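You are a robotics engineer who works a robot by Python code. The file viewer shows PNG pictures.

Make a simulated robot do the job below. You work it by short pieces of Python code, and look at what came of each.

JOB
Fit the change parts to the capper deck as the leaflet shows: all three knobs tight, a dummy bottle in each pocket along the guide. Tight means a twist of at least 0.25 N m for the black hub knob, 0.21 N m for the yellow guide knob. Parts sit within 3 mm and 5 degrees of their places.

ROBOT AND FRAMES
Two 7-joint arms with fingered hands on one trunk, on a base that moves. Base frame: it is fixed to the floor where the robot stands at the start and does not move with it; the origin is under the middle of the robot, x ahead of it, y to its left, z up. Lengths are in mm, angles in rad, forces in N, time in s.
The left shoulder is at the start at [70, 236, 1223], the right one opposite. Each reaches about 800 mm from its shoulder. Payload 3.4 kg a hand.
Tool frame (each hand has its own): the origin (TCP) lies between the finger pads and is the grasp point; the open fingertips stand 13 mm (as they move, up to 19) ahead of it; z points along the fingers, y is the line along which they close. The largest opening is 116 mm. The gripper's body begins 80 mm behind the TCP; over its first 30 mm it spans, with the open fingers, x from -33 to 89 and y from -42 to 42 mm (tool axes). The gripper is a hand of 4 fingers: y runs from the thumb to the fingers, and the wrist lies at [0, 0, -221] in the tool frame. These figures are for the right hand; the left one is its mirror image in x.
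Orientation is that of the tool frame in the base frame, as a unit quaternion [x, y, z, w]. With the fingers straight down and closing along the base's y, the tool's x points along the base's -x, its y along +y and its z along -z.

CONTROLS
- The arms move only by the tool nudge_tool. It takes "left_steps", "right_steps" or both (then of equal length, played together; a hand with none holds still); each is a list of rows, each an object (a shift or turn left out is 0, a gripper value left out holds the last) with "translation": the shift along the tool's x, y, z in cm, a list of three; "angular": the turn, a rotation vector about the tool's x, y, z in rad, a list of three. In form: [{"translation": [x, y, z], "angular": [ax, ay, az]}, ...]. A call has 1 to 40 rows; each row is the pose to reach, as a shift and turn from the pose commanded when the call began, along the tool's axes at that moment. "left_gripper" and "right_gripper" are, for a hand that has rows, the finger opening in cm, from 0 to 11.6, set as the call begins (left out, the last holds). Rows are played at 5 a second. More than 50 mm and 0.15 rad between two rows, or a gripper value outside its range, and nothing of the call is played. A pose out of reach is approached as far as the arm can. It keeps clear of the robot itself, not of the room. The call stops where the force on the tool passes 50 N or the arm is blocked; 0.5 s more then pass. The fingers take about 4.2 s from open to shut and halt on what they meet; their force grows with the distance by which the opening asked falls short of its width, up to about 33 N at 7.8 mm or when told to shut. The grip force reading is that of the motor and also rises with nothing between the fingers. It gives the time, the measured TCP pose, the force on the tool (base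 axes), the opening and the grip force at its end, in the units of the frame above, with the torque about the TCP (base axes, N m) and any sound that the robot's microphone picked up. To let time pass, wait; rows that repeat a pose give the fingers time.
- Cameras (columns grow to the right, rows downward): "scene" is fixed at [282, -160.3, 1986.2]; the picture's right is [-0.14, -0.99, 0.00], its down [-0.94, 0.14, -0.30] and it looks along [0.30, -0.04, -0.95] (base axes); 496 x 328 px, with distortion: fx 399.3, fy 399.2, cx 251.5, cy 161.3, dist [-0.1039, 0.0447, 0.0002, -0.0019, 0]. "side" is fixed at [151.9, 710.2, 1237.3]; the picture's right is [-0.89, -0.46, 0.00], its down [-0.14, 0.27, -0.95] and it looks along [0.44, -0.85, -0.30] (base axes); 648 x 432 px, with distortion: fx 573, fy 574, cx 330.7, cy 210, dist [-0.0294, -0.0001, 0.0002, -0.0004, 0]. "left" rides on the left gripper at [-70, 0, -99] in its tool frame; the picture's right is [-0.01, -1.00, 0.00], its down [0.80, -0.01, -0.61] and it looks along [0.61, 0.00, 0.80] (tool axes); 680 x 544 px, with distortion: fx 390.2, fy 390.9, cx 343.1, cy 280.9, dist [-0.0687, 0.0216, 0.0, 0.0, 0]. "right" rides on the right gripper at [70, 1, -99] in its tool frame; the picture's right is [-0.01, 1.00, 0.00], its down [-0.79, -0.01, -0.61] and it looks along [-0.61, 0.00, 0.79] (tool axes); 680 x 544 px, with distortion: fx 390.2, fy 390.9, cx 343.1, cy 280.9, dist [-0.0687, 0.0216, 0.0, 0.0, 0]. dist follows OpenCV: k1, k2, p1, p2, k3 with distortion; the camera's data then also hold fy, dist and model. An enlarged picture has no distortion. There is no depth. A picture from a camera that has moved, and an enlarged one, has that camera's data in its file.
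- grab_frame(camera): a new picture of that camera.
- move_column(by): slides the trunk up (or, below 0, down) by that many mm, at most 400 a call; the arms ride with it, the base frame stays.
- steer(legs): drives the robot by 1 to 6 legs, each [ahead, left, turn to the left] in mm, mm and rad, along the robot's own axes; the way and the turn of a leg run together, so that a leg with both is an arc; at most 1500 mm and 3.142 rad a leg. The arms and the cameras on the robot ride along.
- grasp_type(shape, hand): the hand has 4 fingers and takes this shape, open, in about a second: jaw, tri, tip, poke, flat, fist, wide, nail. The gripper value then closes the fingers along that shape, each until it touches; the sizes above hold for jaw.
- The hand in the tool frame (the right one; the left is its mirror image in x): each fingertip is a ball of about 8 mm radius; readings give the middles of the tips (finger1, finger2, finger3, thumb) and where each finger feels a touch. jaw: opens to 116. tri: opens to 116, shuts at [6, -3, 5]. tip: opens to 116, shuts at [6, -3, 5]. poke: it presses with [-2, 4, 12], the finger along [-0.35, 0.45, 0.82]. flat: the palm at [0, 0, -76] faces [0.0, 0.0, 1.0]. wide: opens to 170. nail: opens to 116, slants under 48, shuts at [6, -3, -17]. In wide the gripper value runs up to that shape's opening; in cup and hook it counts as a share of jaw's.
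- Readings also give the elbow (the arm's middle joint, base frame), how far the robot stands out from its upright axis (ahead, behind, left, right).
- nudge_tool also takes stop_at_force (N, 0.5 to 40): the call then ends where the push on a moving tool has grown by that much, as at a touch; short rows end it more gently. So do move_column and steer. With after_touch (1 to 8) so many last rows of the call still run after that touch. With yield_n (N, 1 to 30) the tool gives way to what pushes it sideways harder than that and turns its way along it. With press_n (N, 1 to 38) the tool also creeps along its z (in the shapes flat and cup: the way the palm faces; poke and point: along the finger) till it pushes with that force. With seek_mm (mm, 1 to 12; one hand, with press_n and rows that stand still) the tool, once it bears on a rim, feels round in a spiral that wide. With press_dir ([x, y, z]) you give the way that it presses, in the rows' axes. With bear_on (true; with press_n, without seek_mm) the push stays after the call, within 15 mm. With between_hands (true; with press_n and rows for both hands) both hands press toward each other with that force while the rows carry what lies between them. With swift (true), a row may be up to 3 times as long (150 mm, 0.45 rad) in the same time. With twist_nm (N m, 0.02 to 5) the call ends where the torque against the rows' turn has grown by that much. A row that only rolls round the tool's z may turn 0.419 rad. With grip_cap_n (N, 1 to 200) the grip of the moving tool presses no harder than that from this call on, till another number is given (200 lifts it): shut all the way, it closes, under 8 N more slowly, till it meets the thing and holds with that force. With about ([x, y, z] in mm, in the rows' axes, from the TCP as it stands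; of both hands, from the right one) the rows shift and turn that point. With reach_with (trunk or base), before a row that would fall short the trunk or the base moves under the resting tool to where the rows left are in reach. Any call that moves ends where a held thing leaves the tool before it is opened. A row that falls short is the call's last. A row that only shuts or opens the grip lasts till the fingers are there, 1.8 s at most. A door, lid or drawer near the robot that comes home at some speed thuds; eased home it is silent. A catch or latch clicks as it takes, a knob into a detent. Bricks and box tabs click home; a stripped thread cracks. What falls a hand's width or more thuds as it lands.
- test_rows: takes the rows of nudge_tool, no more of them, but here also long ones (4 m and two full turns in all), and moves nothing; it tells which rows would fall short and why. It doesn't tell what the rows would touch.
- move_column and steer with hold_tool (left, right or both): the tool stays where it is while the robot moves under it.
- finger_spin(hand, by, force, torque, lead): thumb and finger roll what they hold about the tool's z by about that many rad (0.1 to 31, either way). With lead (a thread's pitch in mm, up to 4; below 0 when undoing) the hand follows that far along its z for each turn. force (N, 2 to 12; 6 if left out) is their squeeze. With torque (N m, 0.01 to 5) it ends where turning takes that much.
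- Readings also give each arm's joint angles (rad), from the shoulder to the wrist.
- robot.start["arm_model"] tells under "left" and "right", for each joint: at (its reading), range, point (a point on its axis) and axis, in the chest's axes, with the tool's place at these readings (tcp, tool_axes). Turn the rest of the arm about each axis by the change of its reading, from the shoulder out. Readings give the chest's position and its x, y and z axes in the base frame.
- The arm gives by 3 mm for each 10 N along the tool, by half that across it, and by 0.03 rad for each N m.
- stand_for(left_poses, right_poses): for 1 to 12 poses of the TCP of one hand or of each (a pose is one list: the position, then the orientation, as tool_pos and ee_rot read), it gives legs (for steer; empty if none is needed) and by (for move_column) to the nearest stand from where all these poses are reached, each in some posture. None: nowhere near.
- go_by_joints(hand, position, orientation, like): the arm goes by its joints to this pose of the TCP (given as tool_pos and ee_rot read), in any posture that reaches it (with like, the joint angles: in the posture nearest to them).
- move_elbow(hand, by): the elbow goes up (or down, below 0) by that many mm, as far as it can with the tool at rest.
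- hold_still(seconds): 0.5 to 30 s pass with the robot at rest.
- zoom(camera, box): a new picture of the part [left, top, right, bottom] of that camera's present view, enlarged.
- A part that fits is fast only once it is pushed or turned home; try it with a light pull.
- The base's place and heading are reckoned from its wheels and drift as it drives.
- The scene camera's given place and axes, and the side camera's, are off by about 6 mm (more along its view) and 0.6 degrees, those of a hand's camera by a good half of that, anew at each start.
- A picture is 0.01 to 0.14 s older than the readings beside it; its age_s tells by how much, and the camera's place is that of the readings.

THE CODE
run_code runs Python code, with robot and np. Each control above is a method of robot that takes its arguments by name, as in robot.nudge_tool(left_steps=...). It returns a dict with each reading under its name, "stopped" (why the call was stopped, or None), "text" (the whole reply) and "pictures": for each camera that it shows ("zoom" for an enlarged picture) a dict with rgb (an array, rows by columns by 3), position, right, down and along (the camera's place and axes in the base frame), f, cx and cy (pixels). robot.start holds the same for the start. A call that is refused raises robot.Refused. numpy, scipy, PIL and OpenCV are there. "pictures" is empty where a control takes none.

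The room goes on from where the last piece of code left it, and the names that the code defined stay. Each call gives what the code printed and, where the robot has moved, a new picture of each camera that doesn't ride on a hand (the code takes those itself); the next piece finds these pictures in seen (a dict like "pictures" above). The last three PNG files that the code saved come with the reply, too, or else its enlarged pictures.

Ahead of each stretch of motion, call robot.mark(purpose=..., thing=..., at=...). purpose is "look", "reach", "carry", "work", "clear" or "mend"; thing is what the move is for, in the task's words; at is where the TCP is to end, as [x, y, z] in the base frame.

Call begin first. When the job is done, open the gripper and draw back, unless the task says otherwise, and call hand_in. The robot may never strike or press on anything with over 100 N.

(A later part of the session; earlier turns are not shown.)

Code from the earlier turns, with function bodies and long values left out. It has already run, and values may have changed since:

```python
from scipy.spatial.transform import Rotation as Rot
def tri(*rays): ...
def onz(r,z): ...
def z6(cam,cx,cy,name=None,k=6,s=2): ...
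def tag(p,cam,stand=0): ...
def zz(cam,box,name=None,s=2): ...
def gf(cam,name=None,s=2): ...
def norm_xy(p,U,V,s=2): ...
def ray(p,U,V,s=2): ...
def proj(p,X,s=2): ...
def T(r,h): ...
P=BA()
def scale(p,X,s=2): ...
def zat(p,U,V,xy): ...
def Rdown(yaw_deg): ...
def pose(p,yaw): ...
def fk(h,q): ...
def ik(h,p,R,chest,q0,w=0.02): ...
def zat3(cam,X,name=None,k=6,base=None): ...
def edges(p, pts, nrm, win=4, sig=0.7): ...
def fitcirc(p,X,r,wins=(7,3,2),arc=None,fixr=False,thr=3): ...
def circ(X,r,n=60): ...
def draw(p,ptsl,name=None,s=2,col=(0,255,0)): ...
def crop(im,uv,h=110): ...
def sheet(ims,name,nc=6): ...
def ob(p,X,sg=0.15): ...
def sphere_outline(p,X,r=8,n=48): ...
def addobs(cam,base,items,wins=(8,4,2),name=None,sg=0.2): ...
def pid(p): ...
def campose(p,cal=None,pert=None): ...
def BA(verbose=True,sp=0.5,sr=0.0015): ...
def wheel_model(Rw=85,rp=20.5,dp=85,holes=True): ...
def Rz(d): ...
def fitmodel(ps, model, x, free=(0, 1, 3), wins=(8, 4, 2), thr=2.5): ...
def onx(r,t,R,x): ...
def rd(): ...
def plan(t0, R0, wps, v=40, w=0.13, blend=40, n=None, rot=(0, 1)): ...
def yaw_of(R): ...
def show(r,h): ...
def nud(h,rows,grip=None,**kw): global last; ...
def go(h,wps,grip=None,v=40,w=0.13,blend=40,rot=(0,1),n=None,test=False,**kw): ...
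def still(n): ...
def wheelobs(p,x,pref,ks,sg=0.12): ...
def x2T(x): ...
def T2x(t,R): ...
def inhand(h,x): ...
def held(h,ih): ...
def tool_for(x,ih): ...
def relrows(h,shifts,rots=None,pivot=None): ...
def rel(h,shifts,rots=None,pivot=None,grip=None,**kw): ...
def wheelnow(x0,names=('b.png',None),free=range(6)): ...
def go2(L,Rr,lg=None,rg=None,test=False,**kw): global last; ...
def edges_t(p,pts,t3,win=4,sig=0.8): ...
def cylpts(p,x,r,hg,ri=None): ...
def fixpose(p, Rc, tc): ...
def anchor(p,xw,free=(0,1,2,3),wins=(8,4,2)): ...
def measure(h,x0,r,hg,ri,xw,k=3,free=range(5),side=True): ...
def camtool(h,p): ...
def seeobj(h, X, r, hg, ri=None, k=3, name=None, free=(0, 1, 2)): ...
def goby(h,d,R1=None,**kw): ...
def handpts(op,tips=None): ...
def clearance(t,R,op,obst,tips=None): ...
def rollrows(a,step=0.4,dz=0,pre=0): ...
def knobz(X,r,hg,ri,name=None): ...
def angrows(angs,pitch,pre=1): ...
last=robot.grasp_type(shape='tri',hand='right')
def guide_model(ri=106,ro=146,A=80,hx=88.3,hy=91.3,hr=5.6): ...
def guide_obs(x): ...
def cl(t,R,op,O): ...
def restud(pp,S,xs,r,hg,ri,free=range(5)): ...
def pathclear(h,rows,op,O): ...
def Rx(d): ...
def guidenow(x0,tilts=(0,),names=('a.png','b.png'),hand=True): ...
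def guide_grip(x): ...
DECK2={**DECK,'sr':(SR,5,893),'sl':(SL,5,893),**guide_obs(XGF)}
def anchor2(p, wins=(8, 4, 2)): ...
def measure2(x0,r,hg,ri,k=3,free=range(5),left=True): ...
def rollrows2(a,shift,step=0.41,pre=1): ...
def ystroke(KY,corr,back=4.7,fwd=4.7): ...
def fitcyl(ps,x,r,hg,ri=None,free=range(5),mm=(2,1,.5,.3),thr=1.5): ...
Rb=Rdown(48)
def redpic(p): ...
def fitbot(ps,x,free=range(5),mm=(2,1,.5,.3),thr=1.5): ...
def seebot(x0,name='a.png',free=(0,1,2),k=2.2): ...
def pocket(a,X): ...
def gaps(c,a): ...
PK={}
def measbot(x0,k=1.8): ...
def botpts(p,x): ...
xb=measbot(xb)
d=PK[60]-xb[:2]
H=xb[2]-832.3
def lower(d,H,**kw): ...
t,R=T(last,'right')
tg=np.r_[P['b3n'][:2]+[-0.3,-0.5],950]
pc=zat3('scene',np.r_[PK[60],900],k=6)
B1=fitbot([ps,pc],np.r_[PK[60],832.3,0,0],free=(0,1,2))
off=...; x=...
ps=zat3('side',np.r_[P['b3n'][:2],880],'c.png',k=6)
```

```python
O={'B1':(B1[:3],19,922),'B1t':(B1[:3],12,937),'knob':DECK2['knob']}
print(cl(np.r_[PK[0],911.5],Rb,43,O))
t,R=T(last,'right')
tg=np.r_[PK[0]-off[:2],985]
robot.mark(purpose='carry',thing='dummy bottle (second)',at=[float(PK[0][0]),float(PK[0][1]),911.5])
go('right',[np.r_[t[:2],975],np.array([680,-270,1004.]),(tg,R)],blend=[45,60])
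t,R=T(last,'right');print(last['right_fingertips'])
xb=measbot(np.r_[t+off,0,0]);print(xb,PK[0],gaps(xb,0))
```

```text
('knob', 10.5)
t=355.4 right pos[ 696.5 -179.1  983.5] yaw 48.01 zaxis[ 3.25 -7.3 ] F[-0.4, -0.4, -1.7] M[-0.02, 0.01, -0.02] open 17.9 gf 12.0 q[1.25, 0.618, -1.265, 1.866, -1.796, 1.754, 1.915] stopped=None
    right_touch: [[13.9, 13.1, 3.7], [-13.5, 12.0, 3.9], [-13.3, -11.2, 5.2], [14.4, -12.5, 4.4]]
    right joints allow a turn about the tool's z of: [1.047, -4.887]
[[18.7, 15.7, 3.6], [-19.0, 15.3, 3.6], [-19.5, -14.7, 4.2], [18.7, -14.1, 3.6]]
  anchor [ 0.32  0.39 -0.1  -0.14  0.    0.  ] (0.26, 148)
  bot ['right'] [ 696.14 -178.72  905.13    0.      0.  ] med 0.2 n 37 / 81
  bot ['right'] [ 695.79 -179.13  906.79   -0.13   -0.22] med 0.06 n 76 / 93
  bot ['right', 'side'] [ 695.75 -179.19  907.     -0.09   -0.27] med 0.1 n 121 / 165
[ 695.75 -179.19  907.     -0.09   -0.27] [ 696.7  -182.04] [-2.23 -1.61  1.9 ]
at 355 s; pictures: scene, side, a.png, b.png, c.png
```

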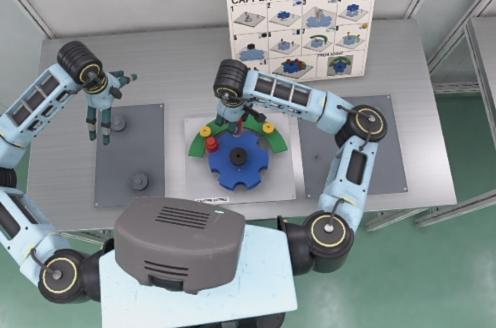

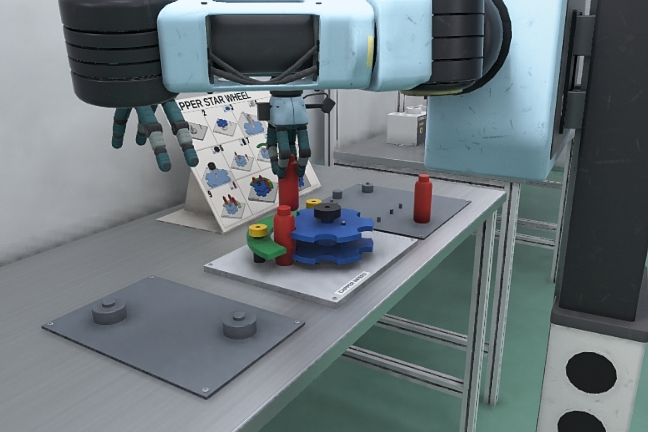

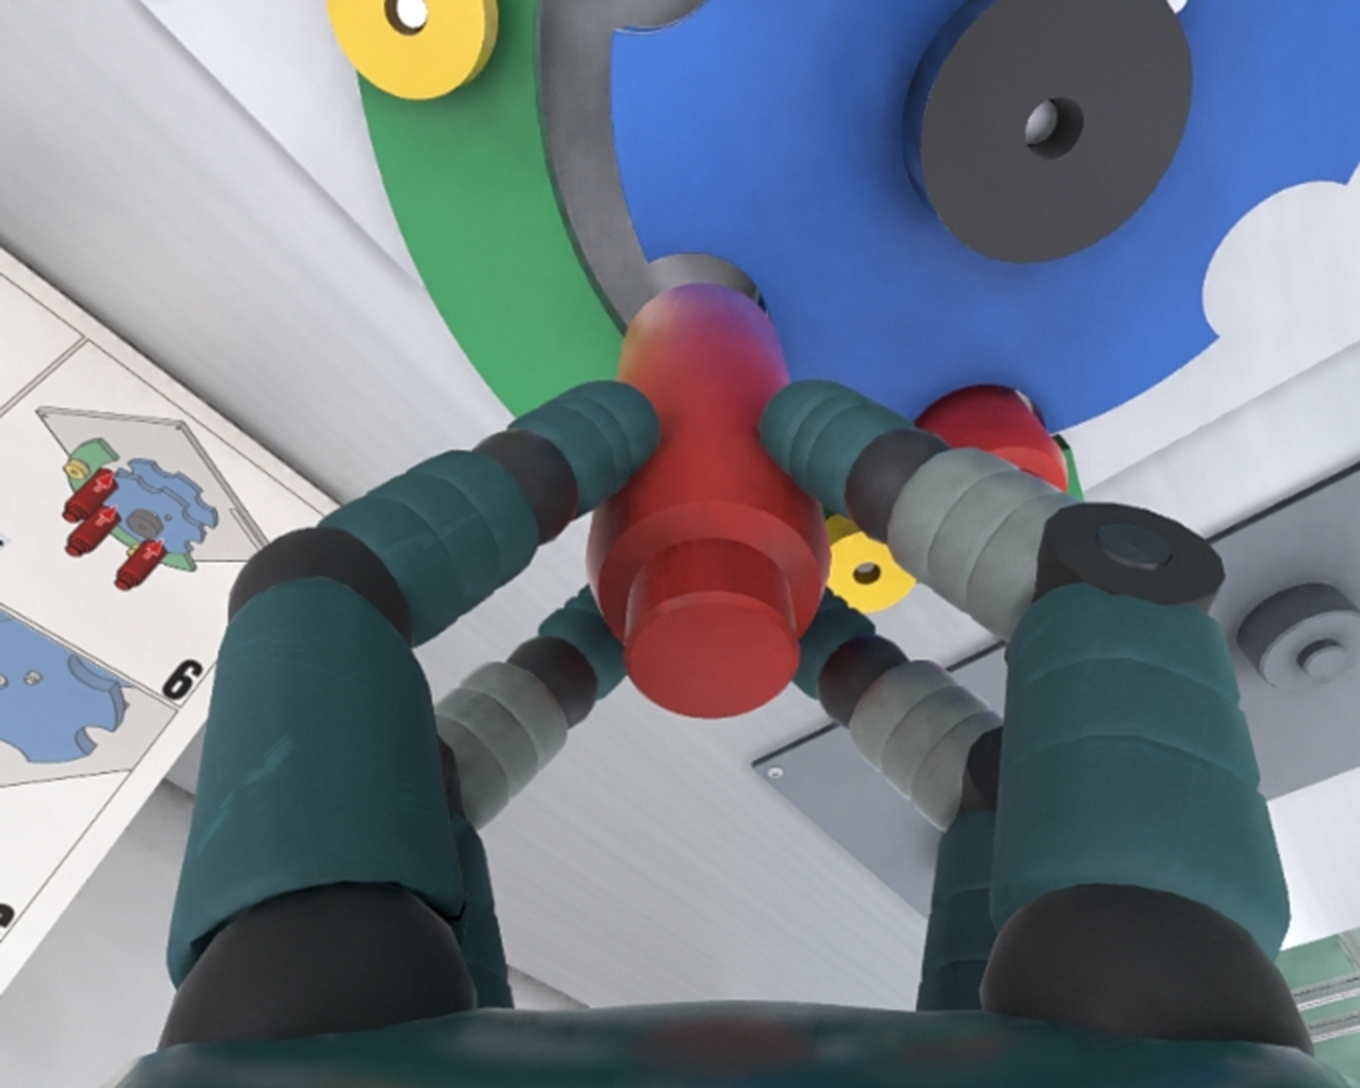

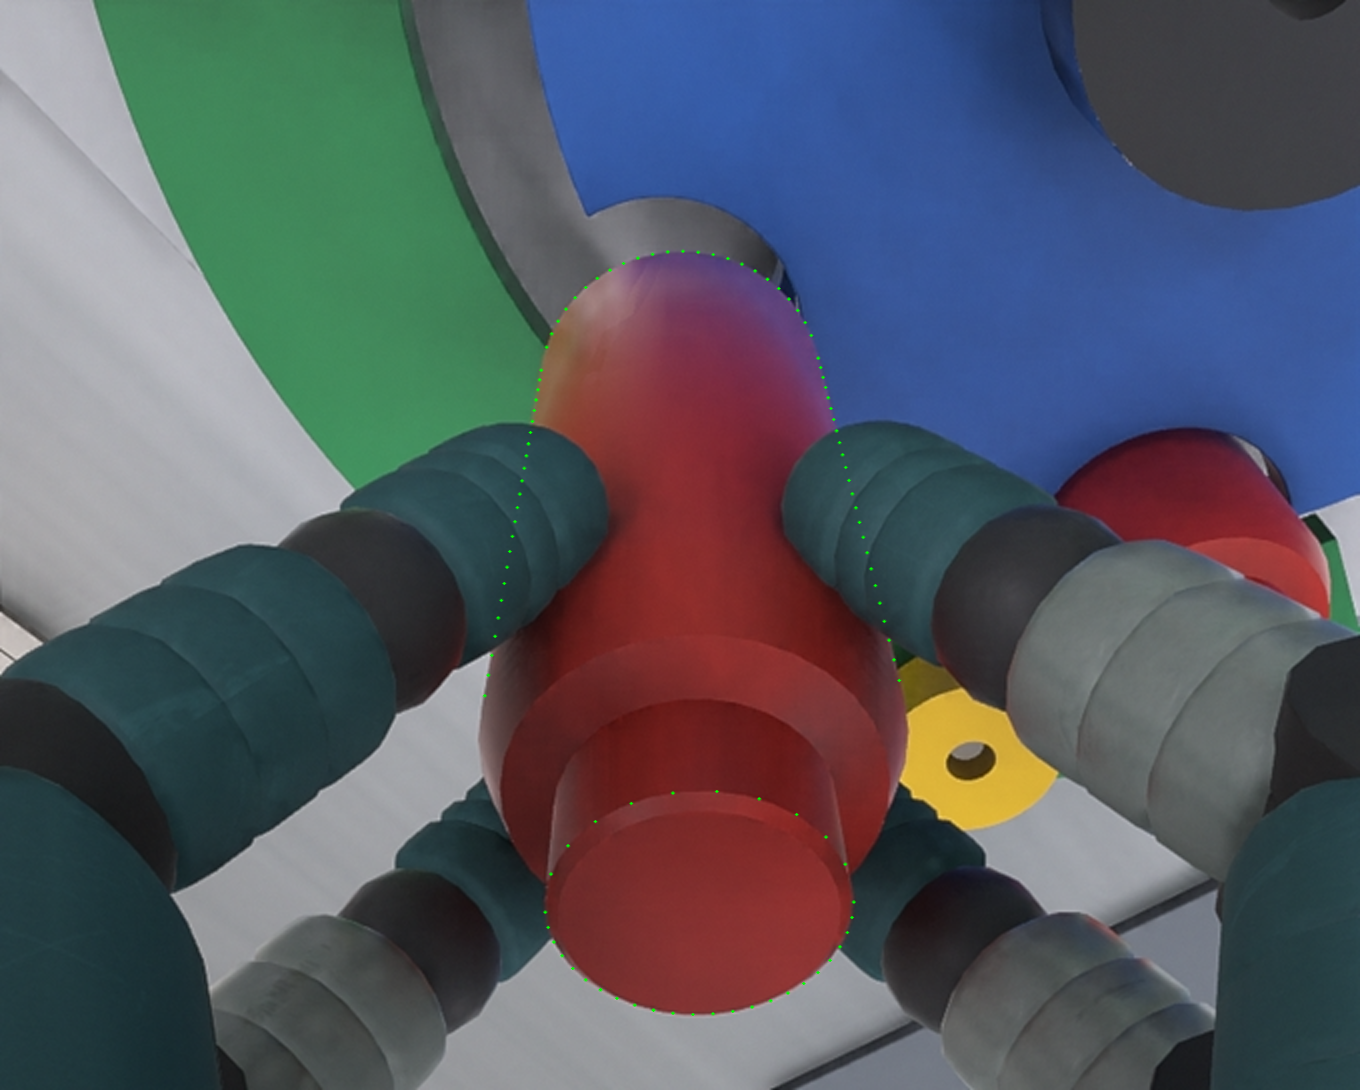

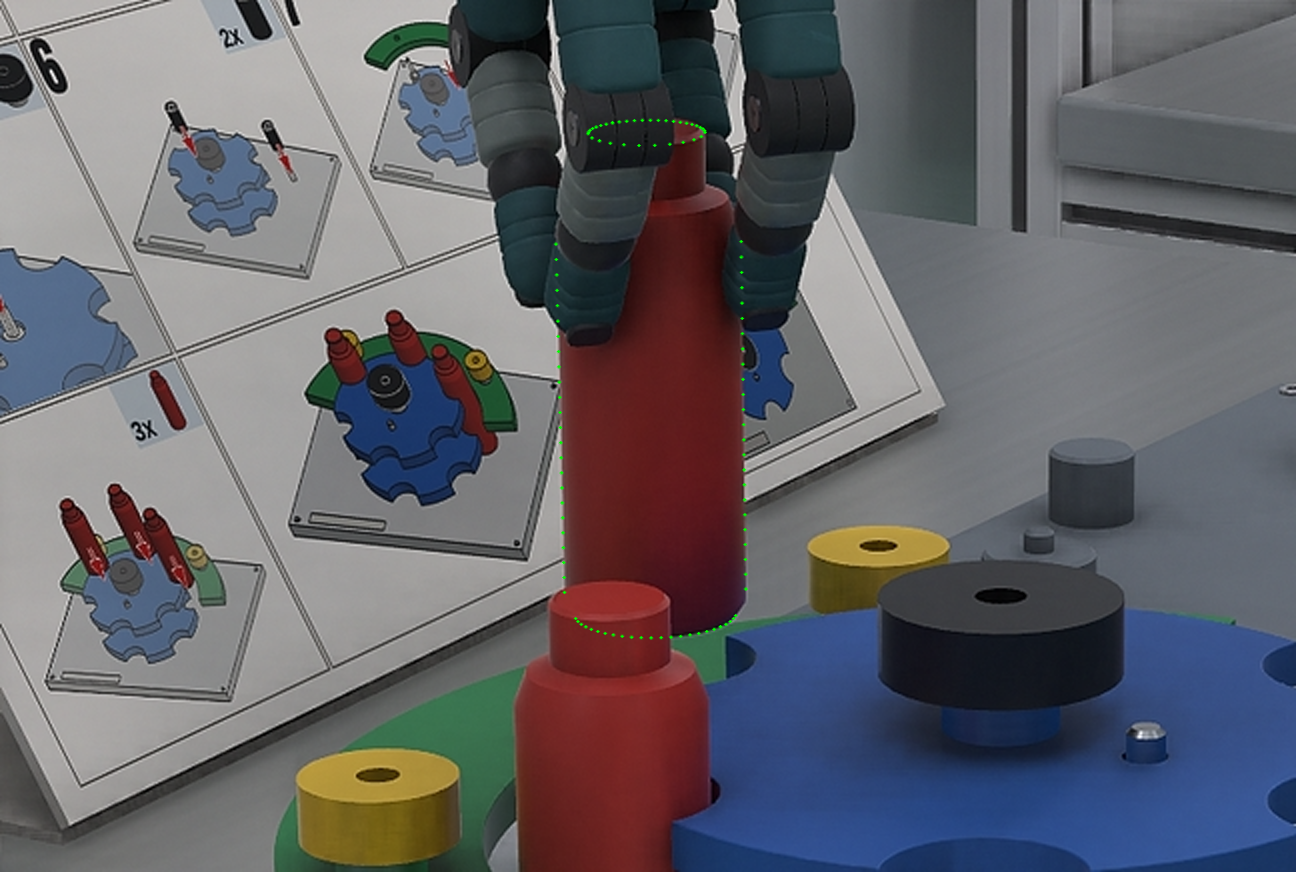

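```python
d=PK[0]-xb[:2];H=xb[2]-832.2;print(d,H)
t0=T(last,'right')[0]
lower(d,H)
print(last['right_fingertips'],T(last,'right')[0]-t0)
b=gf('right','a.png');ps=zat3('side',np.r_[PK[0],880],'b.png',k=5)
x=fitbot([ps],np.r_[PK[0],xb[2]-(t0[2]-T(last,'right')[0][2]),0,0],free=(0,2));draw(ps,[botpts(ps,x)[0]],'c.png')
```

```text
[ 0.95 -2.85] 74.79795318442746
t=359.7 right pos[ 696.5 -183.4  910.1] yaw 48.01 zaxis[ 3.25 -7.3 ] F[-1.3, -0.2, -0.5] M[-0.02, 0.0, -0.01] open 17.7 gf 12.3 q[1.134, 0.625, -1.353, 1.817, -1.929, 1.613, 1.874] stopped=None
    right_touch: [[14.6, 13.3, 4.1], [-13.3, 11.6, 3.6], [-14.6, -11.6, 4.1], [14.8, -12.1, 3.5]]
    right joints allow a turn about the tool's z of: [1.396, -4.887]
[[18.7, 15.7, 3.6], [-19.8, 15.7, 4.1], [-19.5, -14.7, 4.2], [18.7, -14.1, 3.6]] [  0.   -4.3 -73.4]
  bot ['side'] [ 696.36 -182.04  832.93    0.      0.  ] med 0.19 n 17 / 36
at 360 s; pictures: scene, side, a.png, b.png, c.png
```

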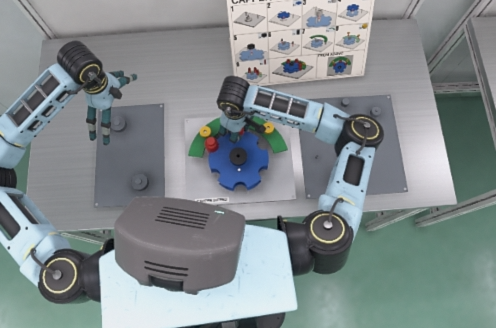

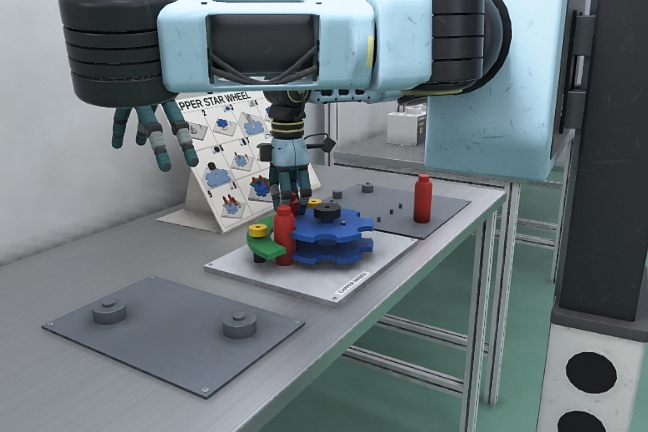

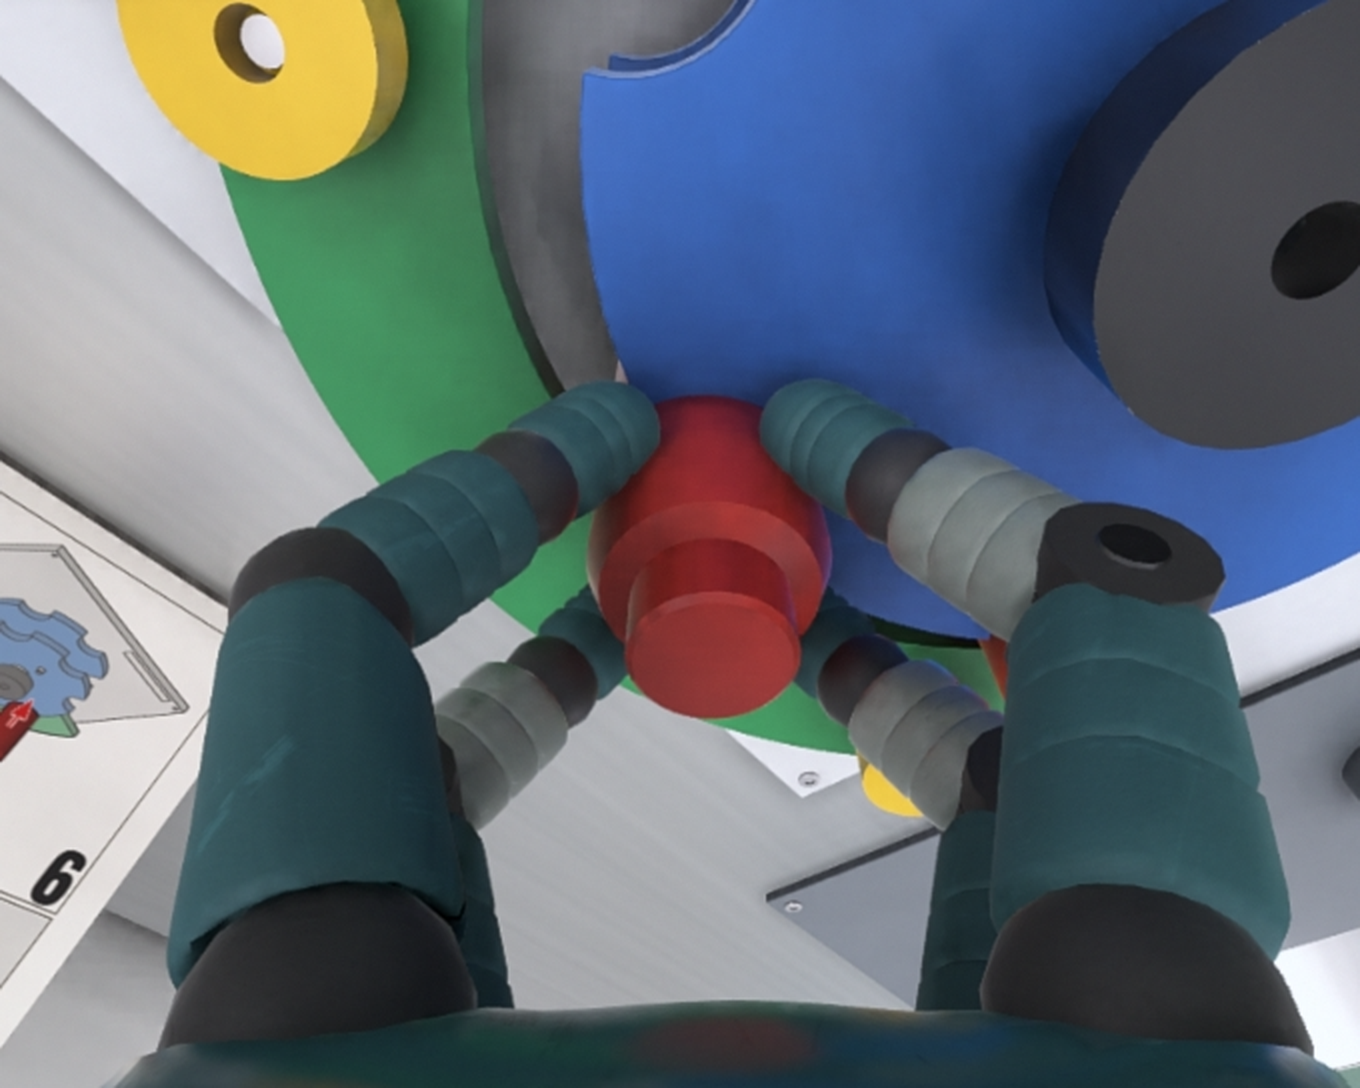

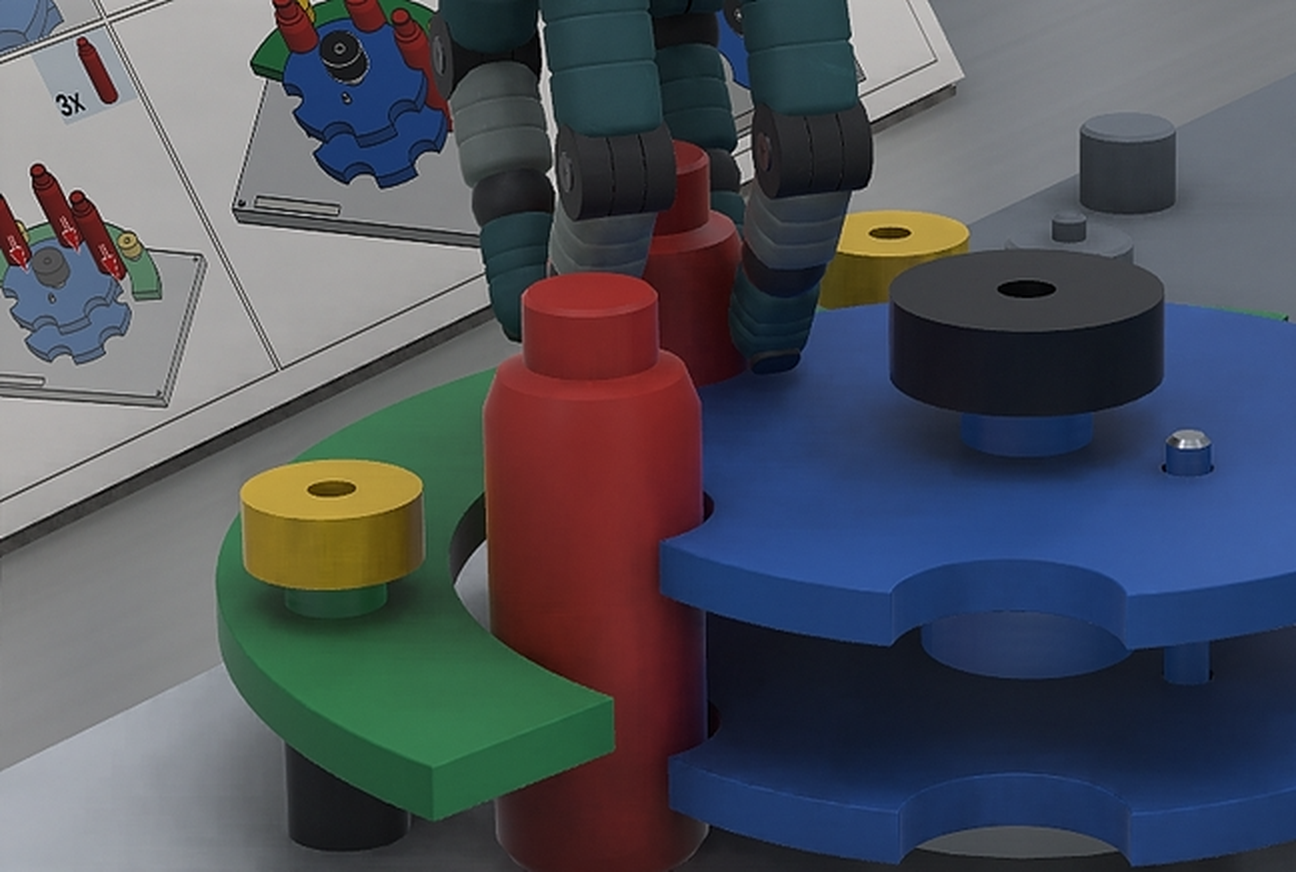

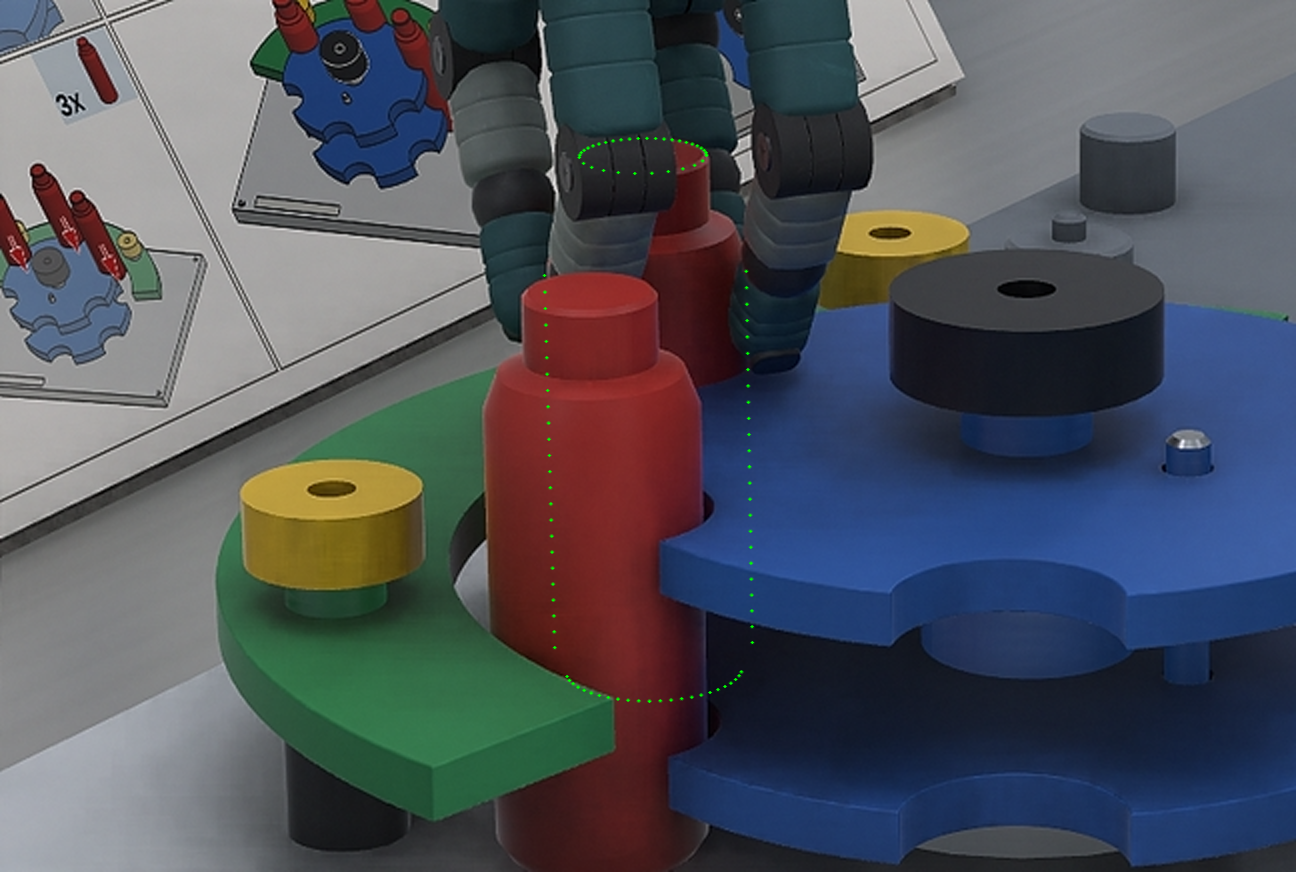

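```python
t,R=T(last,'right')
tg=np.r_[P['b1n'][:2]+[-1.0,-0.3],950]
wps=[np.r_[t[:2],988],np.array([590,-400,980.]),np.r_[tg[:2],972],(tg,Rb)]
rows=plan(t,R,wps,42,0.13,[38,60,22])
txt=robot.test_rows(right_steps=rows)['text'];print(txt)
if txt.startswith('every row'):
    robot.mark(purpose='clear',thing='dummy bottle (second)',at=[float(t[0]),float(t[1]),955.])
    nud('right',still(1),grip=40)
    print(last['right_fingertips'])
    assert last['right_opening']>33
    robot.mark(purpose='reach',thing='dummy bottle (third)',at=[float(tg[0]),float(tg[1]),905.])
    go('right',wps,grip=40,blend=[38,60,22],v=42)
    off,x=seebot(np.r_[P['b1n'][:2],824,0,0]);print('offset',off)
    ps=zat3('side',np.r_[PK[0],880],k=5);pc=zat3('scene',np.r_[PK[0],900],k=6)
    B2=fitbot([ps,pc],np.r_[PK[0],832.3,0,0],free=(0,1,2));draw(ps,[botpts(ps,B2)[0]],'b.png');draw(pc,[botpts(pc,B2)[0]],'c.png')
```

```text
every row is in reach
right fingertips at the last pose, as now bent (base frame): [[496.0, -461.0, 945.0], [522.0, -432.0, 945.0], [545.0, -453.0, 945.0], [520.0, -481.0, 945.0]]
t=360.9 right pos[ 696.6 -183.4  910.5] yaw 48.01 zaxis[ 3.25 -7.3 ] F[0.4, 0.5, 0.3] M[0.02, -0.01, 0.02] open 40.9 gf 0.1 q[1.134, 0.625, -1.353, 1.817, -1.929, 1.613, 1.874] stopped=None
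    left_mean force: [-0.12, -0.29, 0.06]
    right_mean force: [-0.02, -0.01, -0.35]
    right joints allow a turn about the tool's z of: [1.396, -4.887]
[[18.5, 28.5, 5.6], [-19.9, 27.7, 5.1], [-18.9, -28.3, 4.9], [18.5, -27.5, 4.5]]
t=364.5 right pos[ 521.1 -457.3  947.7] yaw 48.05 zaxis[-6.91  5.68] F[0.6, 0.0, -0.4] M[-0.02, -0.02, 0.02] open 40.3 gf 0.0 q[1.018, 1.976, -1.339, 2.443, -1.646, 1.232, 1.234] stopped=None
    right joints allow a turn about the tool's z of: [1.745, -4.189]
  bot ['right'] [ 520.46 -456.83  824.      0.      0.  ] med 0.11 n 76 / 105
  bot ['right'] [ 520.29 -457.04  824.79    0.      0.  ] med 0.06 n 92 / 102
offset [  -0.46    0.   -123.58]
  bot ['side', 'scene'] [ 695.55 -182.09  832.51    0.      0.  ] med 0.14 n 50 / 93
at 365 s; pictures: scene, side, a.png, b.png, c.png
```

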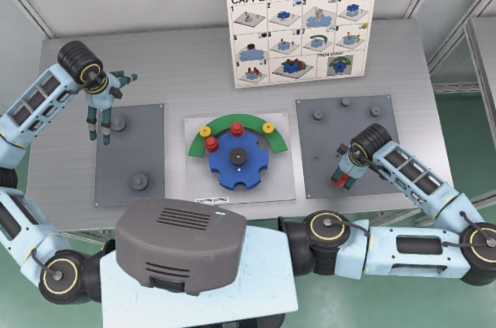

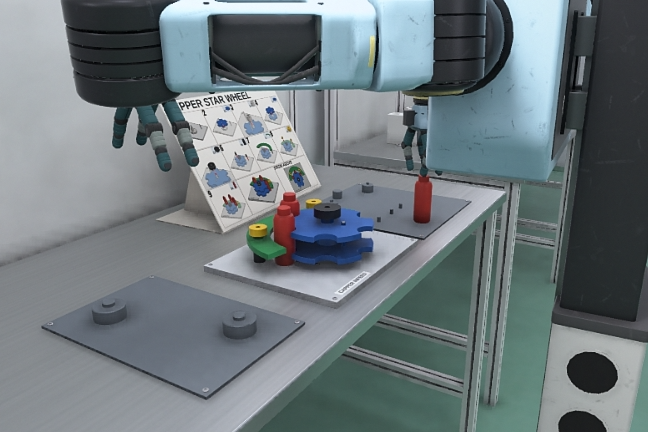

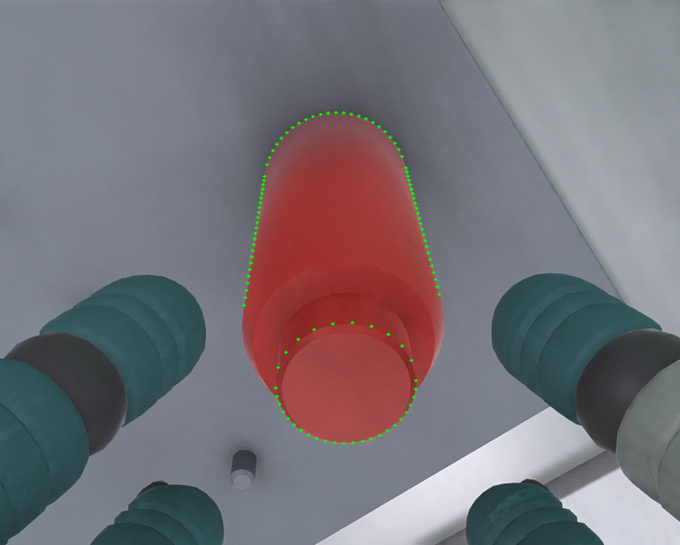

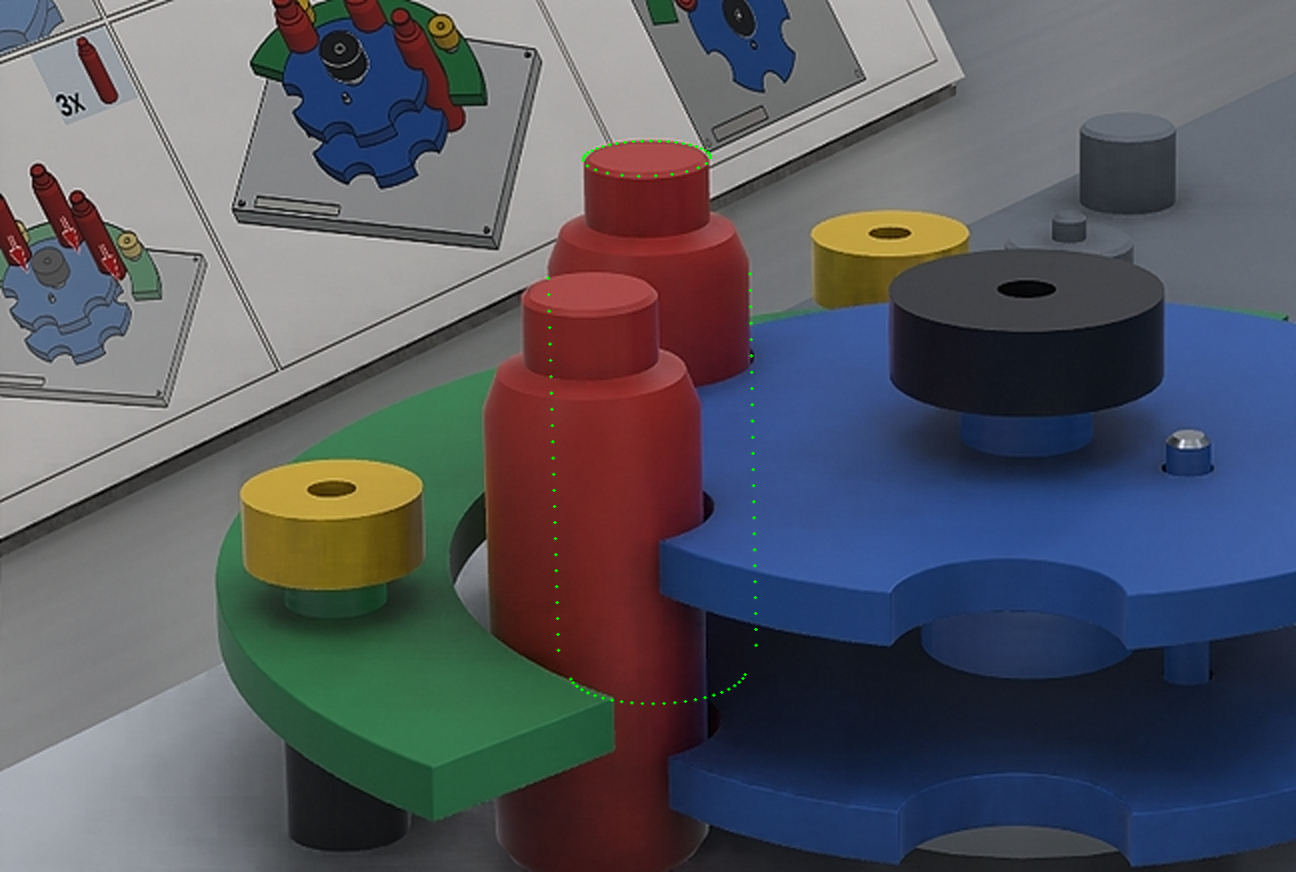

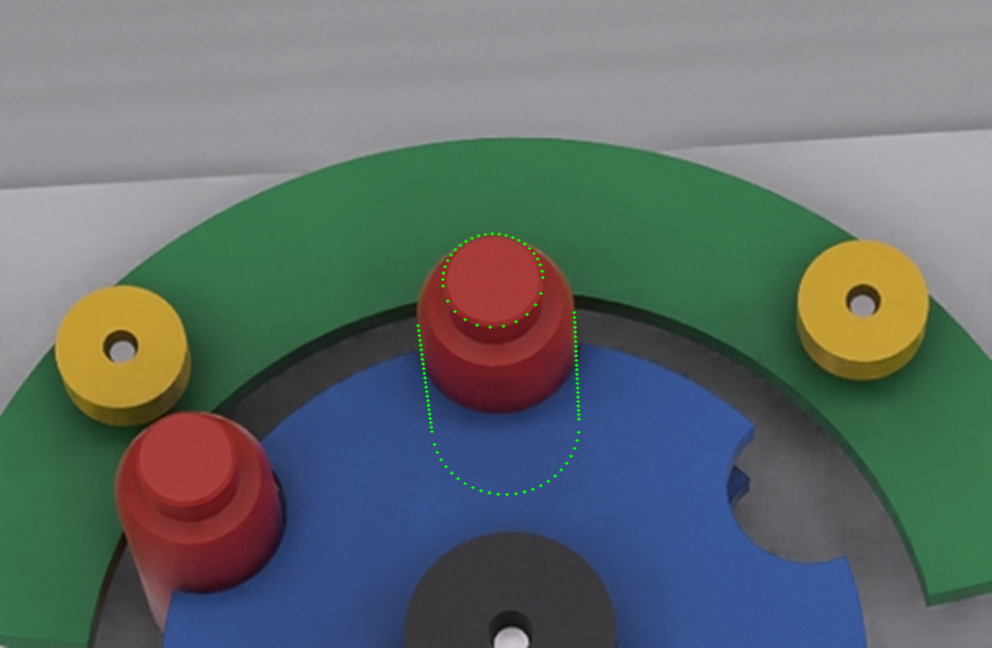

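```python
goby('right',np.array([off[0]+0.2,off[1]-0.3,-43.4]),R1=Rb,v=25)
off,x=seebot(np.r_[x[:2],824,0,0],k=1.7,name='b.png');print('offset',off)
if np.linalg.norm(off[:2])<1.6 and abs(off[2]+80)<2:
    rel('right',[[off[0]*.7,off[1]*.7,(off[2]+80)*.7]]*6,grip=0,grip_cap_n=12)
    print(last['right_fingertips'])
    off,x=seebot(np.r_[x[:3],0,0],k=1.7,free=range(5));print('offset',off)
ps=zat3('side',np.r_[P['b1n'][:2],880],'c.png',k=6)
O={'B2':(B2[:3],19,922),'B2t':(B2[:3],12,937),'knob':DECK2['knob']}
print([(y,cl(np.r_[PK[-60],912],Rdown(y),41,O)) for y in (30,48,65)])
t,R=T(last,'right')
tg=np.r_[PK[-60]-off[:2]+[0.5,-1.2],985]
wps=[np.r_[t[:2],972],np.array([620,-320,1000.]),(tg,R)]
go('right',wps,blend=[40,50],test=True)
```

```text
t=365.6 right pos[ 521.4 -457.2  905.3] yaw 48.01 zaxis[0.2  4.47] F[0.6, 0.3, 0.6] M[0.0, 0.02, 0.0] open 40.3 gf 0.0 q[0.941, 1.906, -1.426, 2.398, -1.78, 1.114, 1.285] stopped=None
    right joints allow a turn about the tool's z of: [1.745, -4.189]
  bot ['right'] [ 520.87 -456.22  824.      0.      0.  ] med 0.06 n 90 / 106
  bot ['right'] [ 520.9  -456.17  823.89    0.      0.  ] med 0.06 n 90 / 102
offset [ -1.19  -0.07 -81.15]
t=367.3 right pos[ 521.7 -458.4  903.7] yaw 48.01 zaxis[0.2  4.47] F[0.5, 0.2, 0.0] M[0.03, 0.01, 0.0] open 16.7 gf 8.4 q[0.937, 1.906, -1.429, 2.4, -1.785, 1.108, 1.288] stopped=None
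    left_mean force: [0.03, -0.14, -0.05]
    right_mean force: [0.02, -0.05, 0.41]
    right_touch: [[13.8, 12.0, 5.3], [-14.2, 13.0, 4.0], [-13.7, -12.2, 3.8], [15.2, -12.4, 3.7]]
    right joints allow a turn about the tool's z of: [1.745, -4.189]
[[19.5, 16.7, 5.4], [-18.6, 15.1, 3.8], [-18.9, -16.0, 3.9], [18.2, -15.3, 3.6]]
  bot ['right'] [ 519.94 -457.09  823.89    0.      0.  ] med 0.15 n 46 / 95
  bot ['right'] [ 519.88 -457.37  824.2    -0.13   -0.04] med 0.06 n 81 / 89
offset [  0.08   0.03 -79.54]
[(30, ('knob', 14.4)), (48, ('knob', 9.6)), (65, ('knob', 11.4))]
10 every row is in reach
right fingertips at the last pose, as now bent (base frame): [[621.0, -254.0, 980.0], [646.0, -226.0, 981.0], [670.0, -248.0, 981.0], [644.0, -275.0, 981.0]]
at 367 s; pictures: scene, side, b.png, a.png, c.png
```

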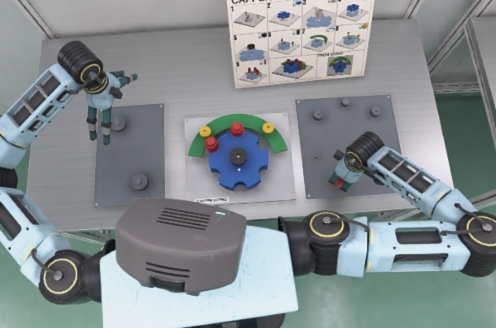

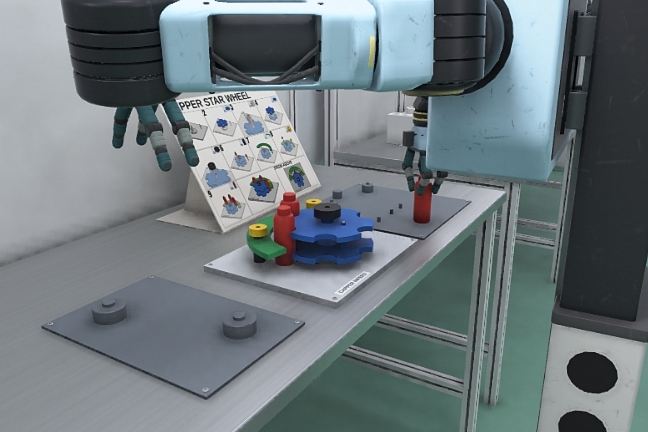

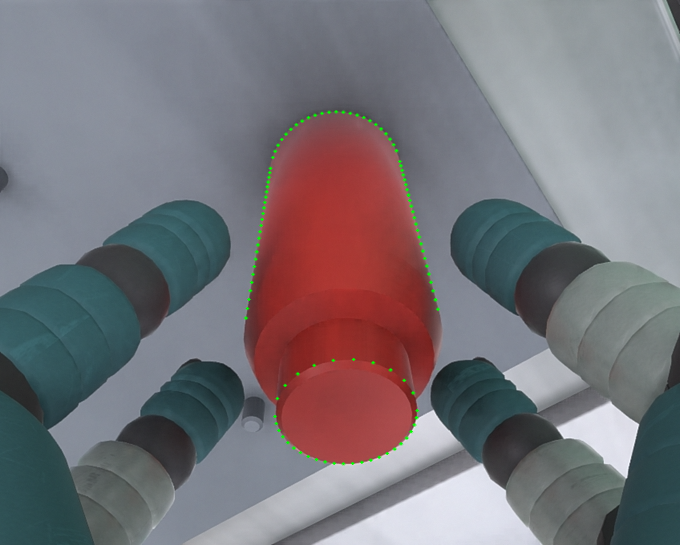

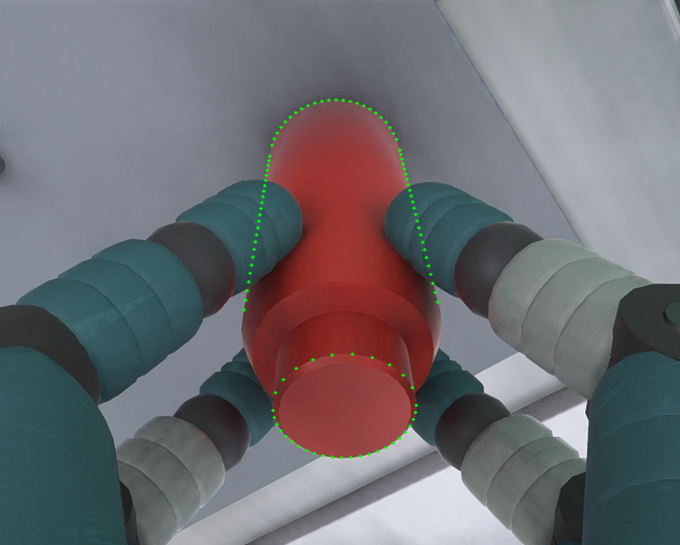

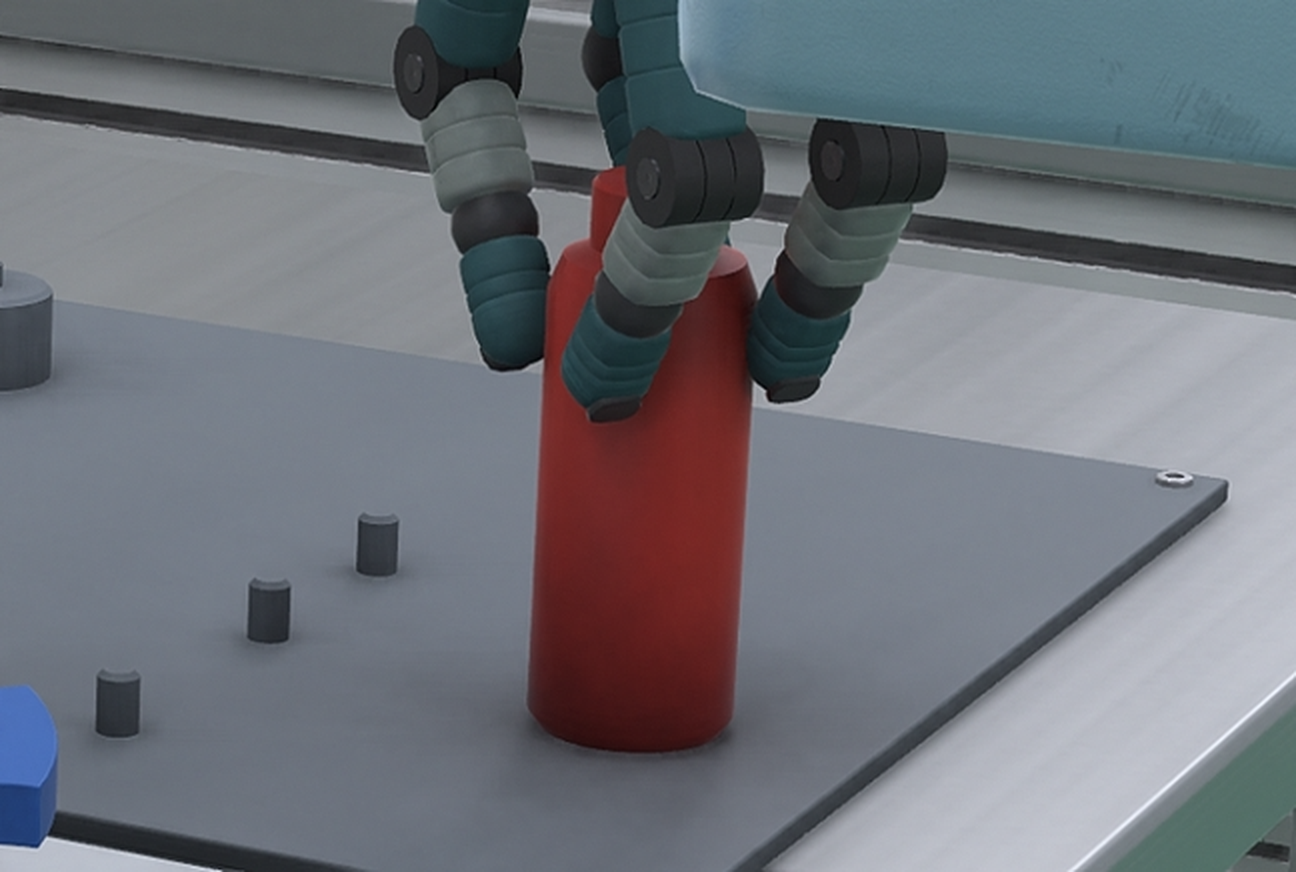

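```python
robot.mark(purpose='carry',thing='dummy bottle (third)',at=[float(PK[-60][0]),float(PK[-60][1]),912.])
go('right',wps,blend=[40,50])
t,R=T(last,'right');print(last['right_fingertips'])
xb=measbot(np.r_[t+off,0,0]);print(xb,PK[-60],gaps(xb,-60))
```

```text
t=370.6 right pos[ 647.2 -251.9  985.8] yaw 48.01 zaxis[1.01 2.64] F[0.1, 0.6, -0.7] M[0.0, 0.01, 0.0] open 17.6 gf 11.5 q[1.168, 0.944, -1.197, 2.161, -1.747, 1.73, 1.887] stopped=None
    right_touch: [[14.1, 12.1, 3.6], [-14.5, 12.9, 3.9], [-15.2, -12.5, 4.6], [15.0, -12.3, 4.5]]
    right joints allow a turn about the tool's z of: [1.047, -4.887]
[[18.6, 15.4, 4.4], [-18.6, 15.1, 3.8], [-19.3, -15.5, 3.6], [18.2, -15.3, 3.6]]
  anchor [-0.67  1.16 -1.49 -0.13  0.    0.  ] (0.26, 199)
  bot ['right'] [ 645.88 -251.14  906.26    0.      0.  ] med 0.12 n 42 / 75
  bot ['right'] [ 645.78 -251.39  906.73   -0.66    0.28] med 0.05 n 70 / 87
  bot ['right', 'side'] [ 645.75 -251.43  906.88   -0.63    0.24] med 0.08 n 106 / 150
[ 645.75 -251.43  906.88   -0.63    0.24] [ 647.68 -251.36] [-0.8  -1.32  1.3 ]
at 371 s; pictures: scene, side, a.png, b.png, c.png
```

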